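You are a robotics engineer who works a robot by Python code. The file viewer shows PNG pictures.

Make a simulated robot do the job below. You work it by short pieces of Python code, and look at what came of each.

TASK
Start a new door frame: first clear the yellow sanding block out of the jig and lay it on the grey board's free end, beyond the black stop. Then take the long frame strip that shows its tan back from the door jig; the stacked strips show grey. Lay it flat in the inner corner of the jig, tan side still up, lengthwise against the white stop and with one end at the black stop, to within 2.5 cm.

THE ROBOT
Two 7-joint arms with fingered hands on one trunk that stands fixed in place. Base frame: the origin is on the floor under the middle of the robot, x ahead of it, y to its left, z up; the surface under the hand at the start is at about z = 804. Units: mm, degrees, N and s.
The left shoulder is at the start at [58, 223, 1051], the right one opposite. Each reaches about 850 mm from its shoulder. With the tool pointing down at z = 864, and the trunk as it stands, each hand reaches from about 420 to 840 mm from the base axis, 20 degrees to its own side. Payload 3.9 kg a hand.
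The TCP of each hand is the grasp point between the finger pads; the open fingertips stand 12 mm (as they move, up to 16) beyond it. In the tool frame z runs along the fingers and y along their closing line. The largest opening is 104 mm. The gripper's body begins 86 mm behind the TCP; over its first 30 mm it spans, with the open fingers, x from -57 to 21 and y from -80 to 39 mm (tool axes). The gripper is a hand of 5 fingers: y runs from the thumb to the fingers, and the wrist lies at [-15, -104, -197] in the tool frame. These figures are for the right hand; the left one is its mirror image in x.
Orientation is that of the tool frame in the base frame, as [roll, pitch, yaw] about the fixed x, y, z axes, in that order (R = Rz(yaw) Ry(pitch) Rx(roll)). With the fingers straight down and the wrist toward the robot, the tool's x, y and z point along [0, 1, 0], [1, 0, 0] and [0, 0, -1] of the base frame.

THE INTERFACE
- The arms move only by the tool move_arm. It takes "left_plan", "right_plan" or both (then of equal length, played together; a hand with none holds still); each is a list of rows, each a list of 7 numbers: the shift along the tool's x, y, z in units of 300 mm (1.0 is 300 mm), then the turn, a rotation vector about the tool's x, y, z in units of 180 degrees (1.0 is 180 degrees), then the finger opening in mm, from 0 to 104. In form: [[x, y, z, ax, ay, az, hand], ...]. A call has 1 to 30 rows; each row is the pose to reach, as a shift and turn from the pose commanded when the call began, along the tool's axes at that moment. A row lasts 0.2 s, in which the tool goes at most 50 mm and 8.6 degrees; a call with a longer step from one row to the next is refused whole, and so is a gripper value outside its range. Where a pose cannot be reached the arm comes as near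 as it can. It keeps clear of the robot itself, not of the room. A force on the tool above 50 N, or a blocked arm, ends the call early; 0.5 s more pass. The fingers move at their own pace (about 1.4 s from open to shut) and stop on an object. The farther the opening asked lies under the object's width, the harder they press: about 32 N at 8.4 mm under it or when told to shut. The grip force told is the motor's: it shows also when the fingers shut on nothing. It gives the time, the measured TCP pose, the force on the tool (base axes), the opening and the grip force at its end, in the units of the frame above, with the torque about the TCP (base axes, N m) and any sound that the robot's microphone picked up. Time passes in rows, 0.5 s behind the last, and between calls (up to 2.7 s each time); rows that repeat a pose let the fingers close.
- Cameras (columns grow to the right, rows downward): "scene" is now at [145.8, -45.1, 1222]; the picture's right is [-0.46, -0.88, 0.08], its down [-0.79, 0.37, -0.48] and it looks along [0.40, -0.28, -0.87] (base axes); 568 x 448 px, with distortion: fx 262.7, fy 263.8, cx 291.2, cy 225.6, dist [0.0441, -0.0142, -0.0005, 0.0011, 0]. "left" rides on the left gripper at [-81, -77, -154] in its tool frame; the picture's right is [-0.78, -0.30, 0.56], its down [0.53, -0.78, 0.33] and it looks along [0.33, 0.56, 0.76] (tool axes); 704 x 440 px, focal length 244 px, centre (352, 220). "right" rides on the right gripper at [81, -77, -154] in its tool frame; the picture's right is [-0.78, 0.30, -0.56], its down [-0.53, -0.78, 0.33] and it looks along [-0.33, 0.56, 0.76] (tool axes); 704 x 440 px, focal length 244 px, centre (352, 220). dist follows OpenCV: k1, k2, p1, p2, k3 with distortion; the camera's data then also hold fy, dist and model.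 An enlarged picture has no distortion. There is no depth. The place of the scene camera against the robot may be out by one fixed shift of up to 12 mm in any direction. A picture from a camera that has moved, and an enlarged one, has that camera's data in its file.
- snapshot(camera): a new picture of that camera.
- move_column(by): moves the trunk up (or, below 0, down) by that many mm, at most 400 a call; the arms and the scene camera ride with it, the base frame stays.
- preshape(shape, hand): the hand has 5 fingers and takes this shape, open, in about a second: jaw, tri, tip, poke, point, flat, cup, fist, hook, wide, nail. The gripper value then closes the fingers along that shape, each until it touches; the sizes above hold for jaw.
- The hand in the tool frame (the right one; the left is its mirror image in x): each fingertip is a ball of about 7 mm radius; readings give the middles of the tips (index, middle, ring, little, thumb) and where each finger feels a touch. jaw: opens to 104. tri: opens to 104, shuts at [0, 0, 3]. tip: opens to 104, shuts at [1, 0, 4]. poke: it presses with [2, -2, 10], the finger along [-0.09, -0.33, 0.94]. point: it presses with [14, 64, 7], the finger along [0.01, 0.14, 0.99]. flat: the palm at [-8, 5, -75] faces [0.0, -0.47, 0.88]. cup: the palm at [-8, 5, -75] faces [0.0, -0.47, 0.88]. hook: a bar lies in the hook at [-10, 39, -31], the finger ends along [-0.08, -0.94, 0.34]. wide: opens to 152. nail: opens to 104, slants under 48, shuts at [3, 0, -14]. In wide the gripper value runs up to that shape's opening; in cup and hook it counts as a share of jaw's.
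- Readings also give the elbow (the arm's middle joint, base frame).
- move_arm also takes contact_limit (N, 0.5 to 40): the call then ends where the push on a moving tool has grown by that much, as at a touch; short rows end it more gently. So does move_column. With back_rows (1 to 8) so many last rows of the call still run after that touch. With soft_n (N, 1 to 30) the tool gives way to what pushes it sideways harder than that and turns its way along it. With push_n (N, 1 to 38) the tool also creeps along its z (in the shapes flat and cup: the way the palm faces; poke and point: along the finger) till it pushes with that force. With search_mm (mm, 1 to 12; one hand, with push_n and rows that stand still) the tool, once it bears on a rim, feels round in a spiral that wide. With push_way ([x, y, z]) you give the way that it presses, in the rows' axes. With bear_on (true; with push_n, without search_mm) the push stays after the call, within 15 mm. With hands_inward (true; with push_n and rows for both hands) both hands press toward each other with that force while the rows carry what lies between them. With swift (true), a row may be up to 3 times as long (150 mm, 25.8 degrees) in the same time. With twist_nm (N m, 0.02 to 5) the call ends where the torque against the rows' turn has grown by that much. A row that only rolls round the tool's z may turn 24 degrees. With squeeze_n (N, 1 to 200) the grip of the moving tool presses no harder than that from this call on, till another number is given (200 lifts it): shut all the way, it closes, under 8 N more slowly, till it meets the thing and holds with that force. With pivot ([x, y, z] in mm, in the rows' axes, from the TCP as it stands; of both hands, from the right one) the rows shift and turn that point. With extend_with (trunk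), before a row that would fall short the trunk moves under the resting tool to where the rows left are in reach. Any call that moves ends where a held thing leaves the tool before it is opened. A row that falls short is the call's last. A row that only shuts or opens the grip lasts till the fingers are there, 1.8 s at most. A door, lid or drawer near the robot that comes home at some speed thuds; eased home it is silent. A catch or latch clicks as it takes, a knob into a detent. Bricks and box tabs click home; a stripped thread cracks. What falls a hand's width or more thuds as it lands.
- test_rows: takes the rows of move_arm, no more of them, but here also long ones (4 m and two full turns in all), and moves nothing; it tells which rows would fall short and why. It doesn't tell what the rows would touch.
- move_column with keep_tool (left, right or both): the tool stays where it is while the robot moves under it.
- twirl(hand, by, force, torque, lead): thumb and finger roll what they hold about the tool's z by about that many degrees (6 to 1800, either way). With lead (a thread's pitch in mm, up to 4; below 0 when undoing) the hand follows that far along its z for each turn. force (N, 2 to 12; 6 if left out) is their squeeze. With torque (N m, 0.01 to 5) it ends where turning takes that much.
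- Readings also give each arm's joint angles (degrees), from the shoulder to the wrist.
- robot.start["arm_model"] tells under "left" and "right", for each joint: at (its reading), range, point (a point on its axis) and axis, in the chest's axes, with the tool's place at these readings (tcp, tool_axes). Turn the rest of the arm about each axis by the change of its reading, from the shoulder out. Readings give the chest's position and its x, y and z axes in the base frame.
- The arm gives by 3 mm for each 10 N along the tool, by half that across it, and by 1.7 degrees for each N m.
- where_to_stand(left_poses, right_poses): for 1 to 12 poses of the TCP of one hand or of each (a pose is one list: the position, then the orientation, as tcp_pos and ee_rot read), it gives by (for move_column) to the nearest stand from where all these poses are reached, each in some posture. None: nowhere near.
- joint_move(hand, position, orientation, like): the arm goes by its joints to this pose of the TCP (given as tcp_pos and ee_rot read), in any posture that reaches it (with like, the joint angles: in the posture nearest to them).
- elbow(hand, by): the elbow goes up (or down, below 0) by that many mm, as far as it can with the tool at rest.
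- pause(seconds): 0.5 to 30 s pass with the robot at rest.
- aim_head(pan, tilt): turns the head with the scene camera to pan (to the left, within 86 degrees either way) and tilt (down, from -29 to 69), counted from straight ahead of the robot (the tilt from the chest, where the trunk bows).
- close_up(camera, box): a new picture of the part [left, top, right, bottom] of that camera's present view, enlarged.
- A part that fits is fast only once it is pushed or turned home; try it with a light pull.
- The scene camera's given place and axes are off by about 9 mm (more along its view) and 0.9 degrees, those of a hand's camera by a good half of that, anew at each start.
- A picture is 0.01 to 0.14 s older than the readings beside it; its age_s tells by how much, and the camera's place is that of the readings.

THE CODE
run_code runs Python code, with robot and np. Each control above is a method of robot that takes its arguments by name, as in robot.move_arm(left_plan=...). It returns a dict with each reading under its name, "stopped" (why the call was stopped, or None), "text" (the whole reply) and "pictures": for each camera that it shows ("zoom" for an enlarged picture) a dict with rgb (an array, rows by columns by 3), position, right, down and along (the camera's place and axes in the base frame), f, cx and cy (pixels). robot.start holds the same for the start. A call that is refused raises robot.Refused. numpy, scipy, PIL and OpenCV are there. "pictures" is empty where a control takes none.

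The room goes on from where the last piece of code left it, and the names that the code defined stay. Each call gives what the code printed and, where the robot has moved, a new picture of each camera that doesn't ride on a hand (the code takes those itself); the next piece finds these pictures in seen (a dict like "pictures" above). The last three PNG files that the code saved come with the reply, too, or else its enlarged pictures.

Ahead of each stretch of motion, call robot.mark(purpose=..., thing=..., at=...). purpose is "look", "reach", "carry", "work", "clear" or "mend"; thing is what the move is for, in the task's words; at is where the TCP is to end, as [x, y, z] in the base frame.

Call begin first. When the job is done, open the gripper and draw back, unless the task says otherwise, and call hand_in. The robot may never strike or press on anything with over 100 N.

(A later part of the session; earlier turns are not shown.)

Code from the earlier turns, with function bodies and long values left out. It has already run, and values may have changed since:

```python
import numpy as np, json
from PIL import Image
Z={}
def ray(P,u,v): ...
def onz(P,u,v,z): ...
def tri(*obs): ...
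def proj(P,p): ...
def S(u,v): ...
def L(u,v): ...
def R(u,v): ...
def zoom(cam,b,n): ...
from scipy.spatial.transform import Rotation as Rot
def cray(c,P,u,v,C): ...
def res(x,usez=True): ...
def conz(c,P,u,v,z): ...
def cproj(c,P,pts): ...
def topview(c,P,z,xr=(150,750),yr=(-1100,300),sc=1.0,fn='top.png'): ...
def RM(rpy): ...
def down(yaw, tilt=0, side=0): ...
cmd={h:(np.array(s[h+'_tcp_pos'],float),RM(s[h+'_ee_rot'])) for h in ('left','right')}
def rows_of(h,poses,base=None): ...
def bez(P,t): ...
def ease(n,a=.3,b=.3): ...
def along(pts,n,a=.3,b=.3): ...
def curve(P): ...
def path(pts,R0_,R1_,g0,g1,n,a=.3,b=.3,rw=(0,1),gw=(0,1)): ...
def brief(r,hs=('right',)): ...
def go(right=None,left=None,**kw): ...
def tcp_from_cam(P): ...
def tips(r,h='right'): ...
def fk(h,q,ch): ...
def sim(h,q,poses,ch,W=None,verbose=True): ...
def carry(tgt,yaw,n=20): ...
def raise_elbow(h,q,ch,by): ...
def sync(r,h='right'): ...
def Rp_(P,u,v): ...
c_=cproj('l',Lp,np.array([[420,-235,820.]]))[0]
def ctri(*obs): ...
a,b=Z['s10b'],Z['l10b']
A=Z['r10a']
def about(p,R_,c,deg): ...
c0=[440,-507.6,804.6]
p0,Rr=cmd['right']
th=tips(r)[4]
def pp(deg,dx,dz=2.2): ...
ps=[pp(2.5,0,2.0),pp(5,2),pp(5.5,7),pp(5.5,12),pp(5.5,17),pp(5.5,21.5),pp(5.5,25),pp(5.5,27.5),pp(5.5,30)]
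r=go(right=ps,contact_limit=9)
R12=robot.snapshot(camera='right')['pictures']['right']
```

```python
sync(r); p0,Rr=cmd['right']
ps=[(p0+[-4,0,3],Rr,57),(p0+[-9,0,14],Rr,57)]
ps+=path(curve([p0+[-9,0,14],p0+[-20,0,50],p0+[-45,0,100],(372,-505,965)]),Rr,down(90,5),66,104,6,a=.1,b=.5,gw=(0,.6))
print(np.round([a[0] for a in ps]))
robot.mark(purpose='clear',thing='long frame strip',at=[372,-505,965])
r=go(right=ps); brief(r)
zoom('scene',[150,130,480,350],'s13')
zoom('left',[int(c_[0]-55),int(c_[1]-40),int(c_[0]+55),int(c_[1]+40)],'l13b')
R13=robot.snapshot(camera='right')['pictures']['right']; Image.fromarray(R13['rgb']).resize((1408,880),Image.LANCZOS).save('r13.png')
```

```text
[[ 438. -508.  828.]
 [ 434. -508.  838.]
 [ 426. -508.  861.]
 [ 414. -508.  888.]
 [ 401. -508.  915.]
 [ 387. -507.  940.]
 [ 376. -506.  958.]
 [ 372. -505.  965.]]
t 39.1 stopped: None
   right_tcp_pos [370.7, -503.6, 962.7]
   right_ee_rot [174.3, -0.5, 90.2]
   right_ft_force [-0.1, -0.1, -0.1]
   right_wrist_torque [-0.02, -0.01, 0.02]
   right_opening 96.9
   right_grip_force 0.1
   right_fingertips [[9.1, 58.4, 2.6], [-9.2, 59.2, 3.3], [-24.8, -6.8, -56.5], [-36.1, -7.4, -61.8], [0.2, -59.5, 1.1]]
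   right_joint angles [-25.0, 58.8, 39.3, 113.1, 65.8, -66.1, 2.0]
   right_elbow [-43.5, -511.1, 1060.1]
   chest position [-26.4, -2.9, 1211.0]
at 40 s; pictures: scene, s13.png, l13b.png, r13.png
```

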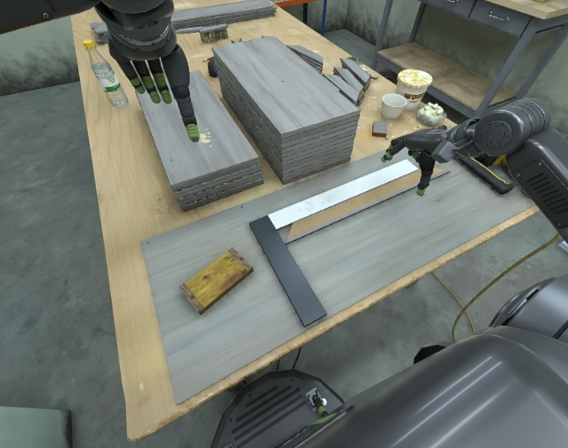

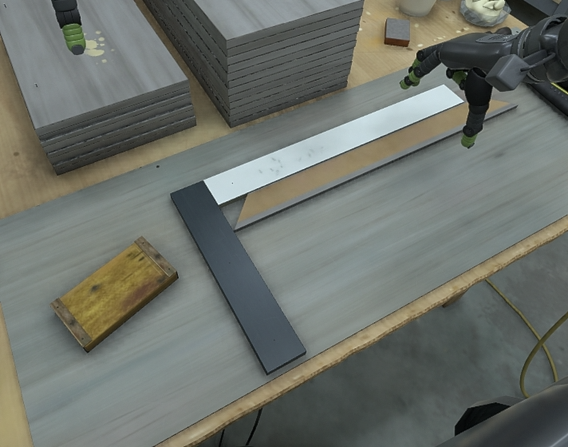

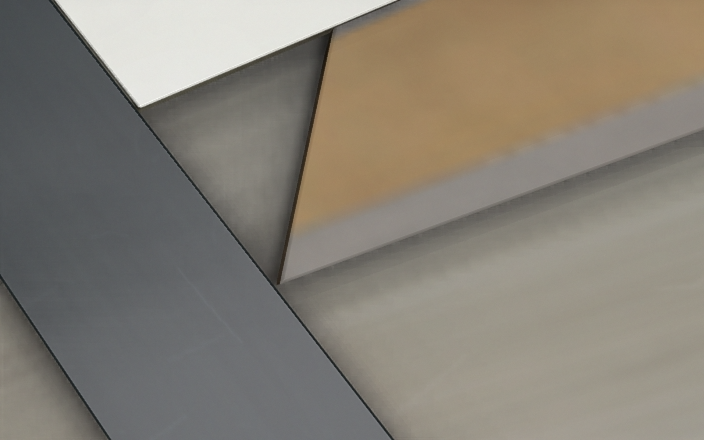

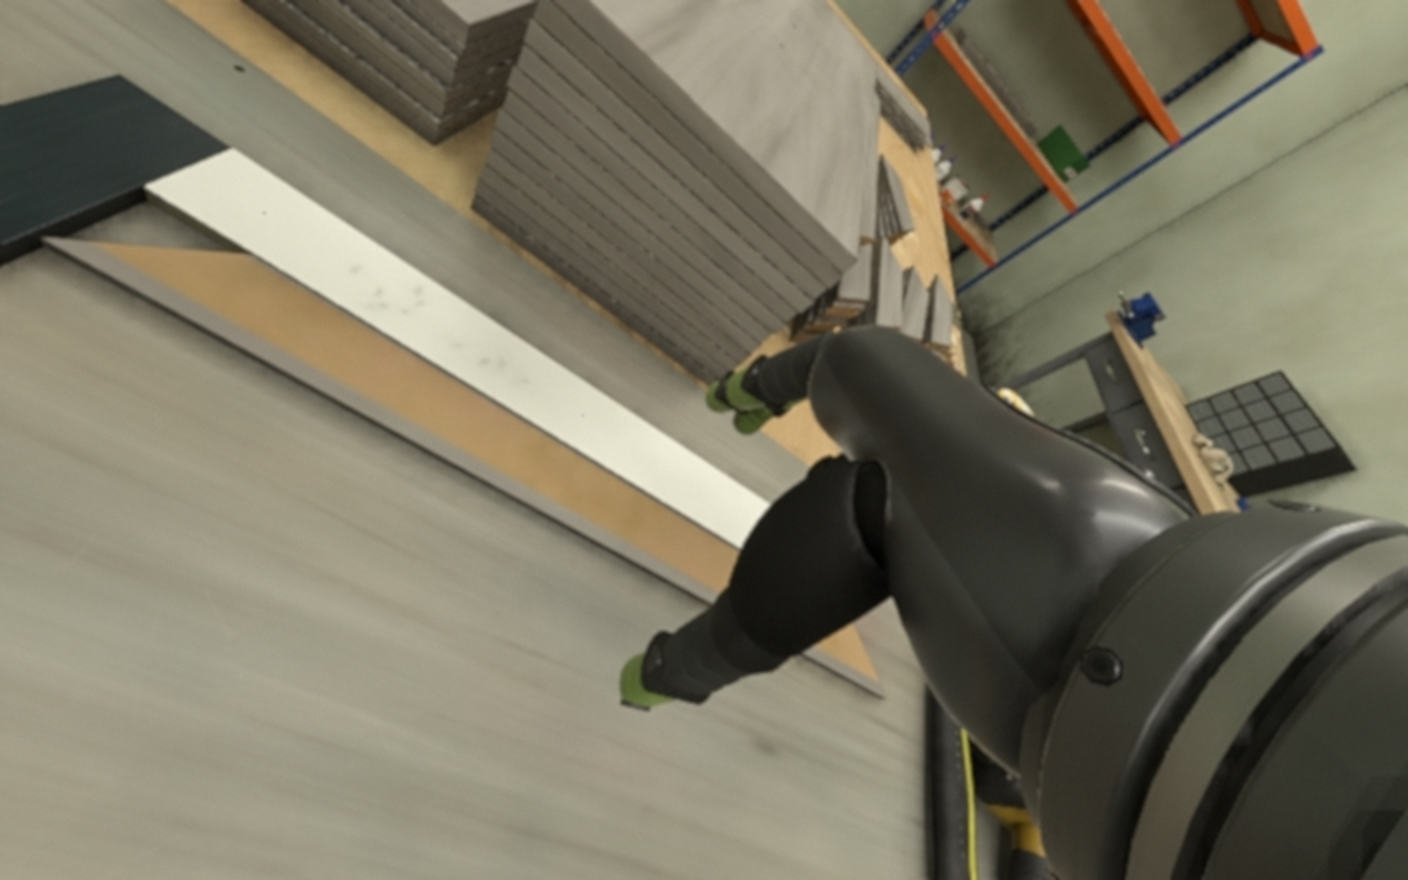

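```python
b=Z['l13b']
print('tip',conz('l',b,281,283,813.4),'black edge',conz('l',b,270,283,816.3),'short corner',conz('l',b,333,31,813.4),'stop edge',conz('l',b,330,29,816.6))
print('tips by right cam',conz('r',*Rp_(R13,42,238),813.4),conz('r',*Rp_(R13,886,699),813.4))
a=Z['s13']
print('block',[conz('s',a,u,v,826) for u,v in [(50,304),(141,237),(179,274),(85,346)]])
zoom('scene',[395,150,465,200],'s14')
```

```text
tip [ 412.9 -212.9  813.4] black edge [ 413.7 -210.5  816.3] short corner [ 462.6 -262.7  813.4] stop edge [ 463.1 -261.9  816.6]
tips by right cam [ 411.9 -212.7  813.4] [ 411.2 -802.2  813.4]
block [array([412.2,  53.6, 826. ]), array([453.6, -86.3, 826. ]), array([ 374.3, -111.2,  826. ]), array([337.6,  29.3, 826. ])]
at 42 s; pictures: s14.png
```

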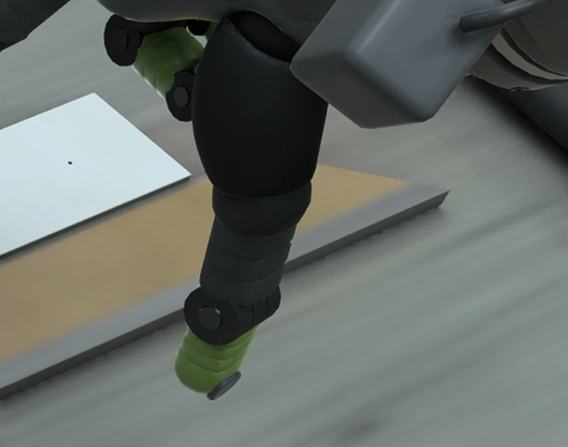

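Request:
hand_in()

```text
Handed in.
```

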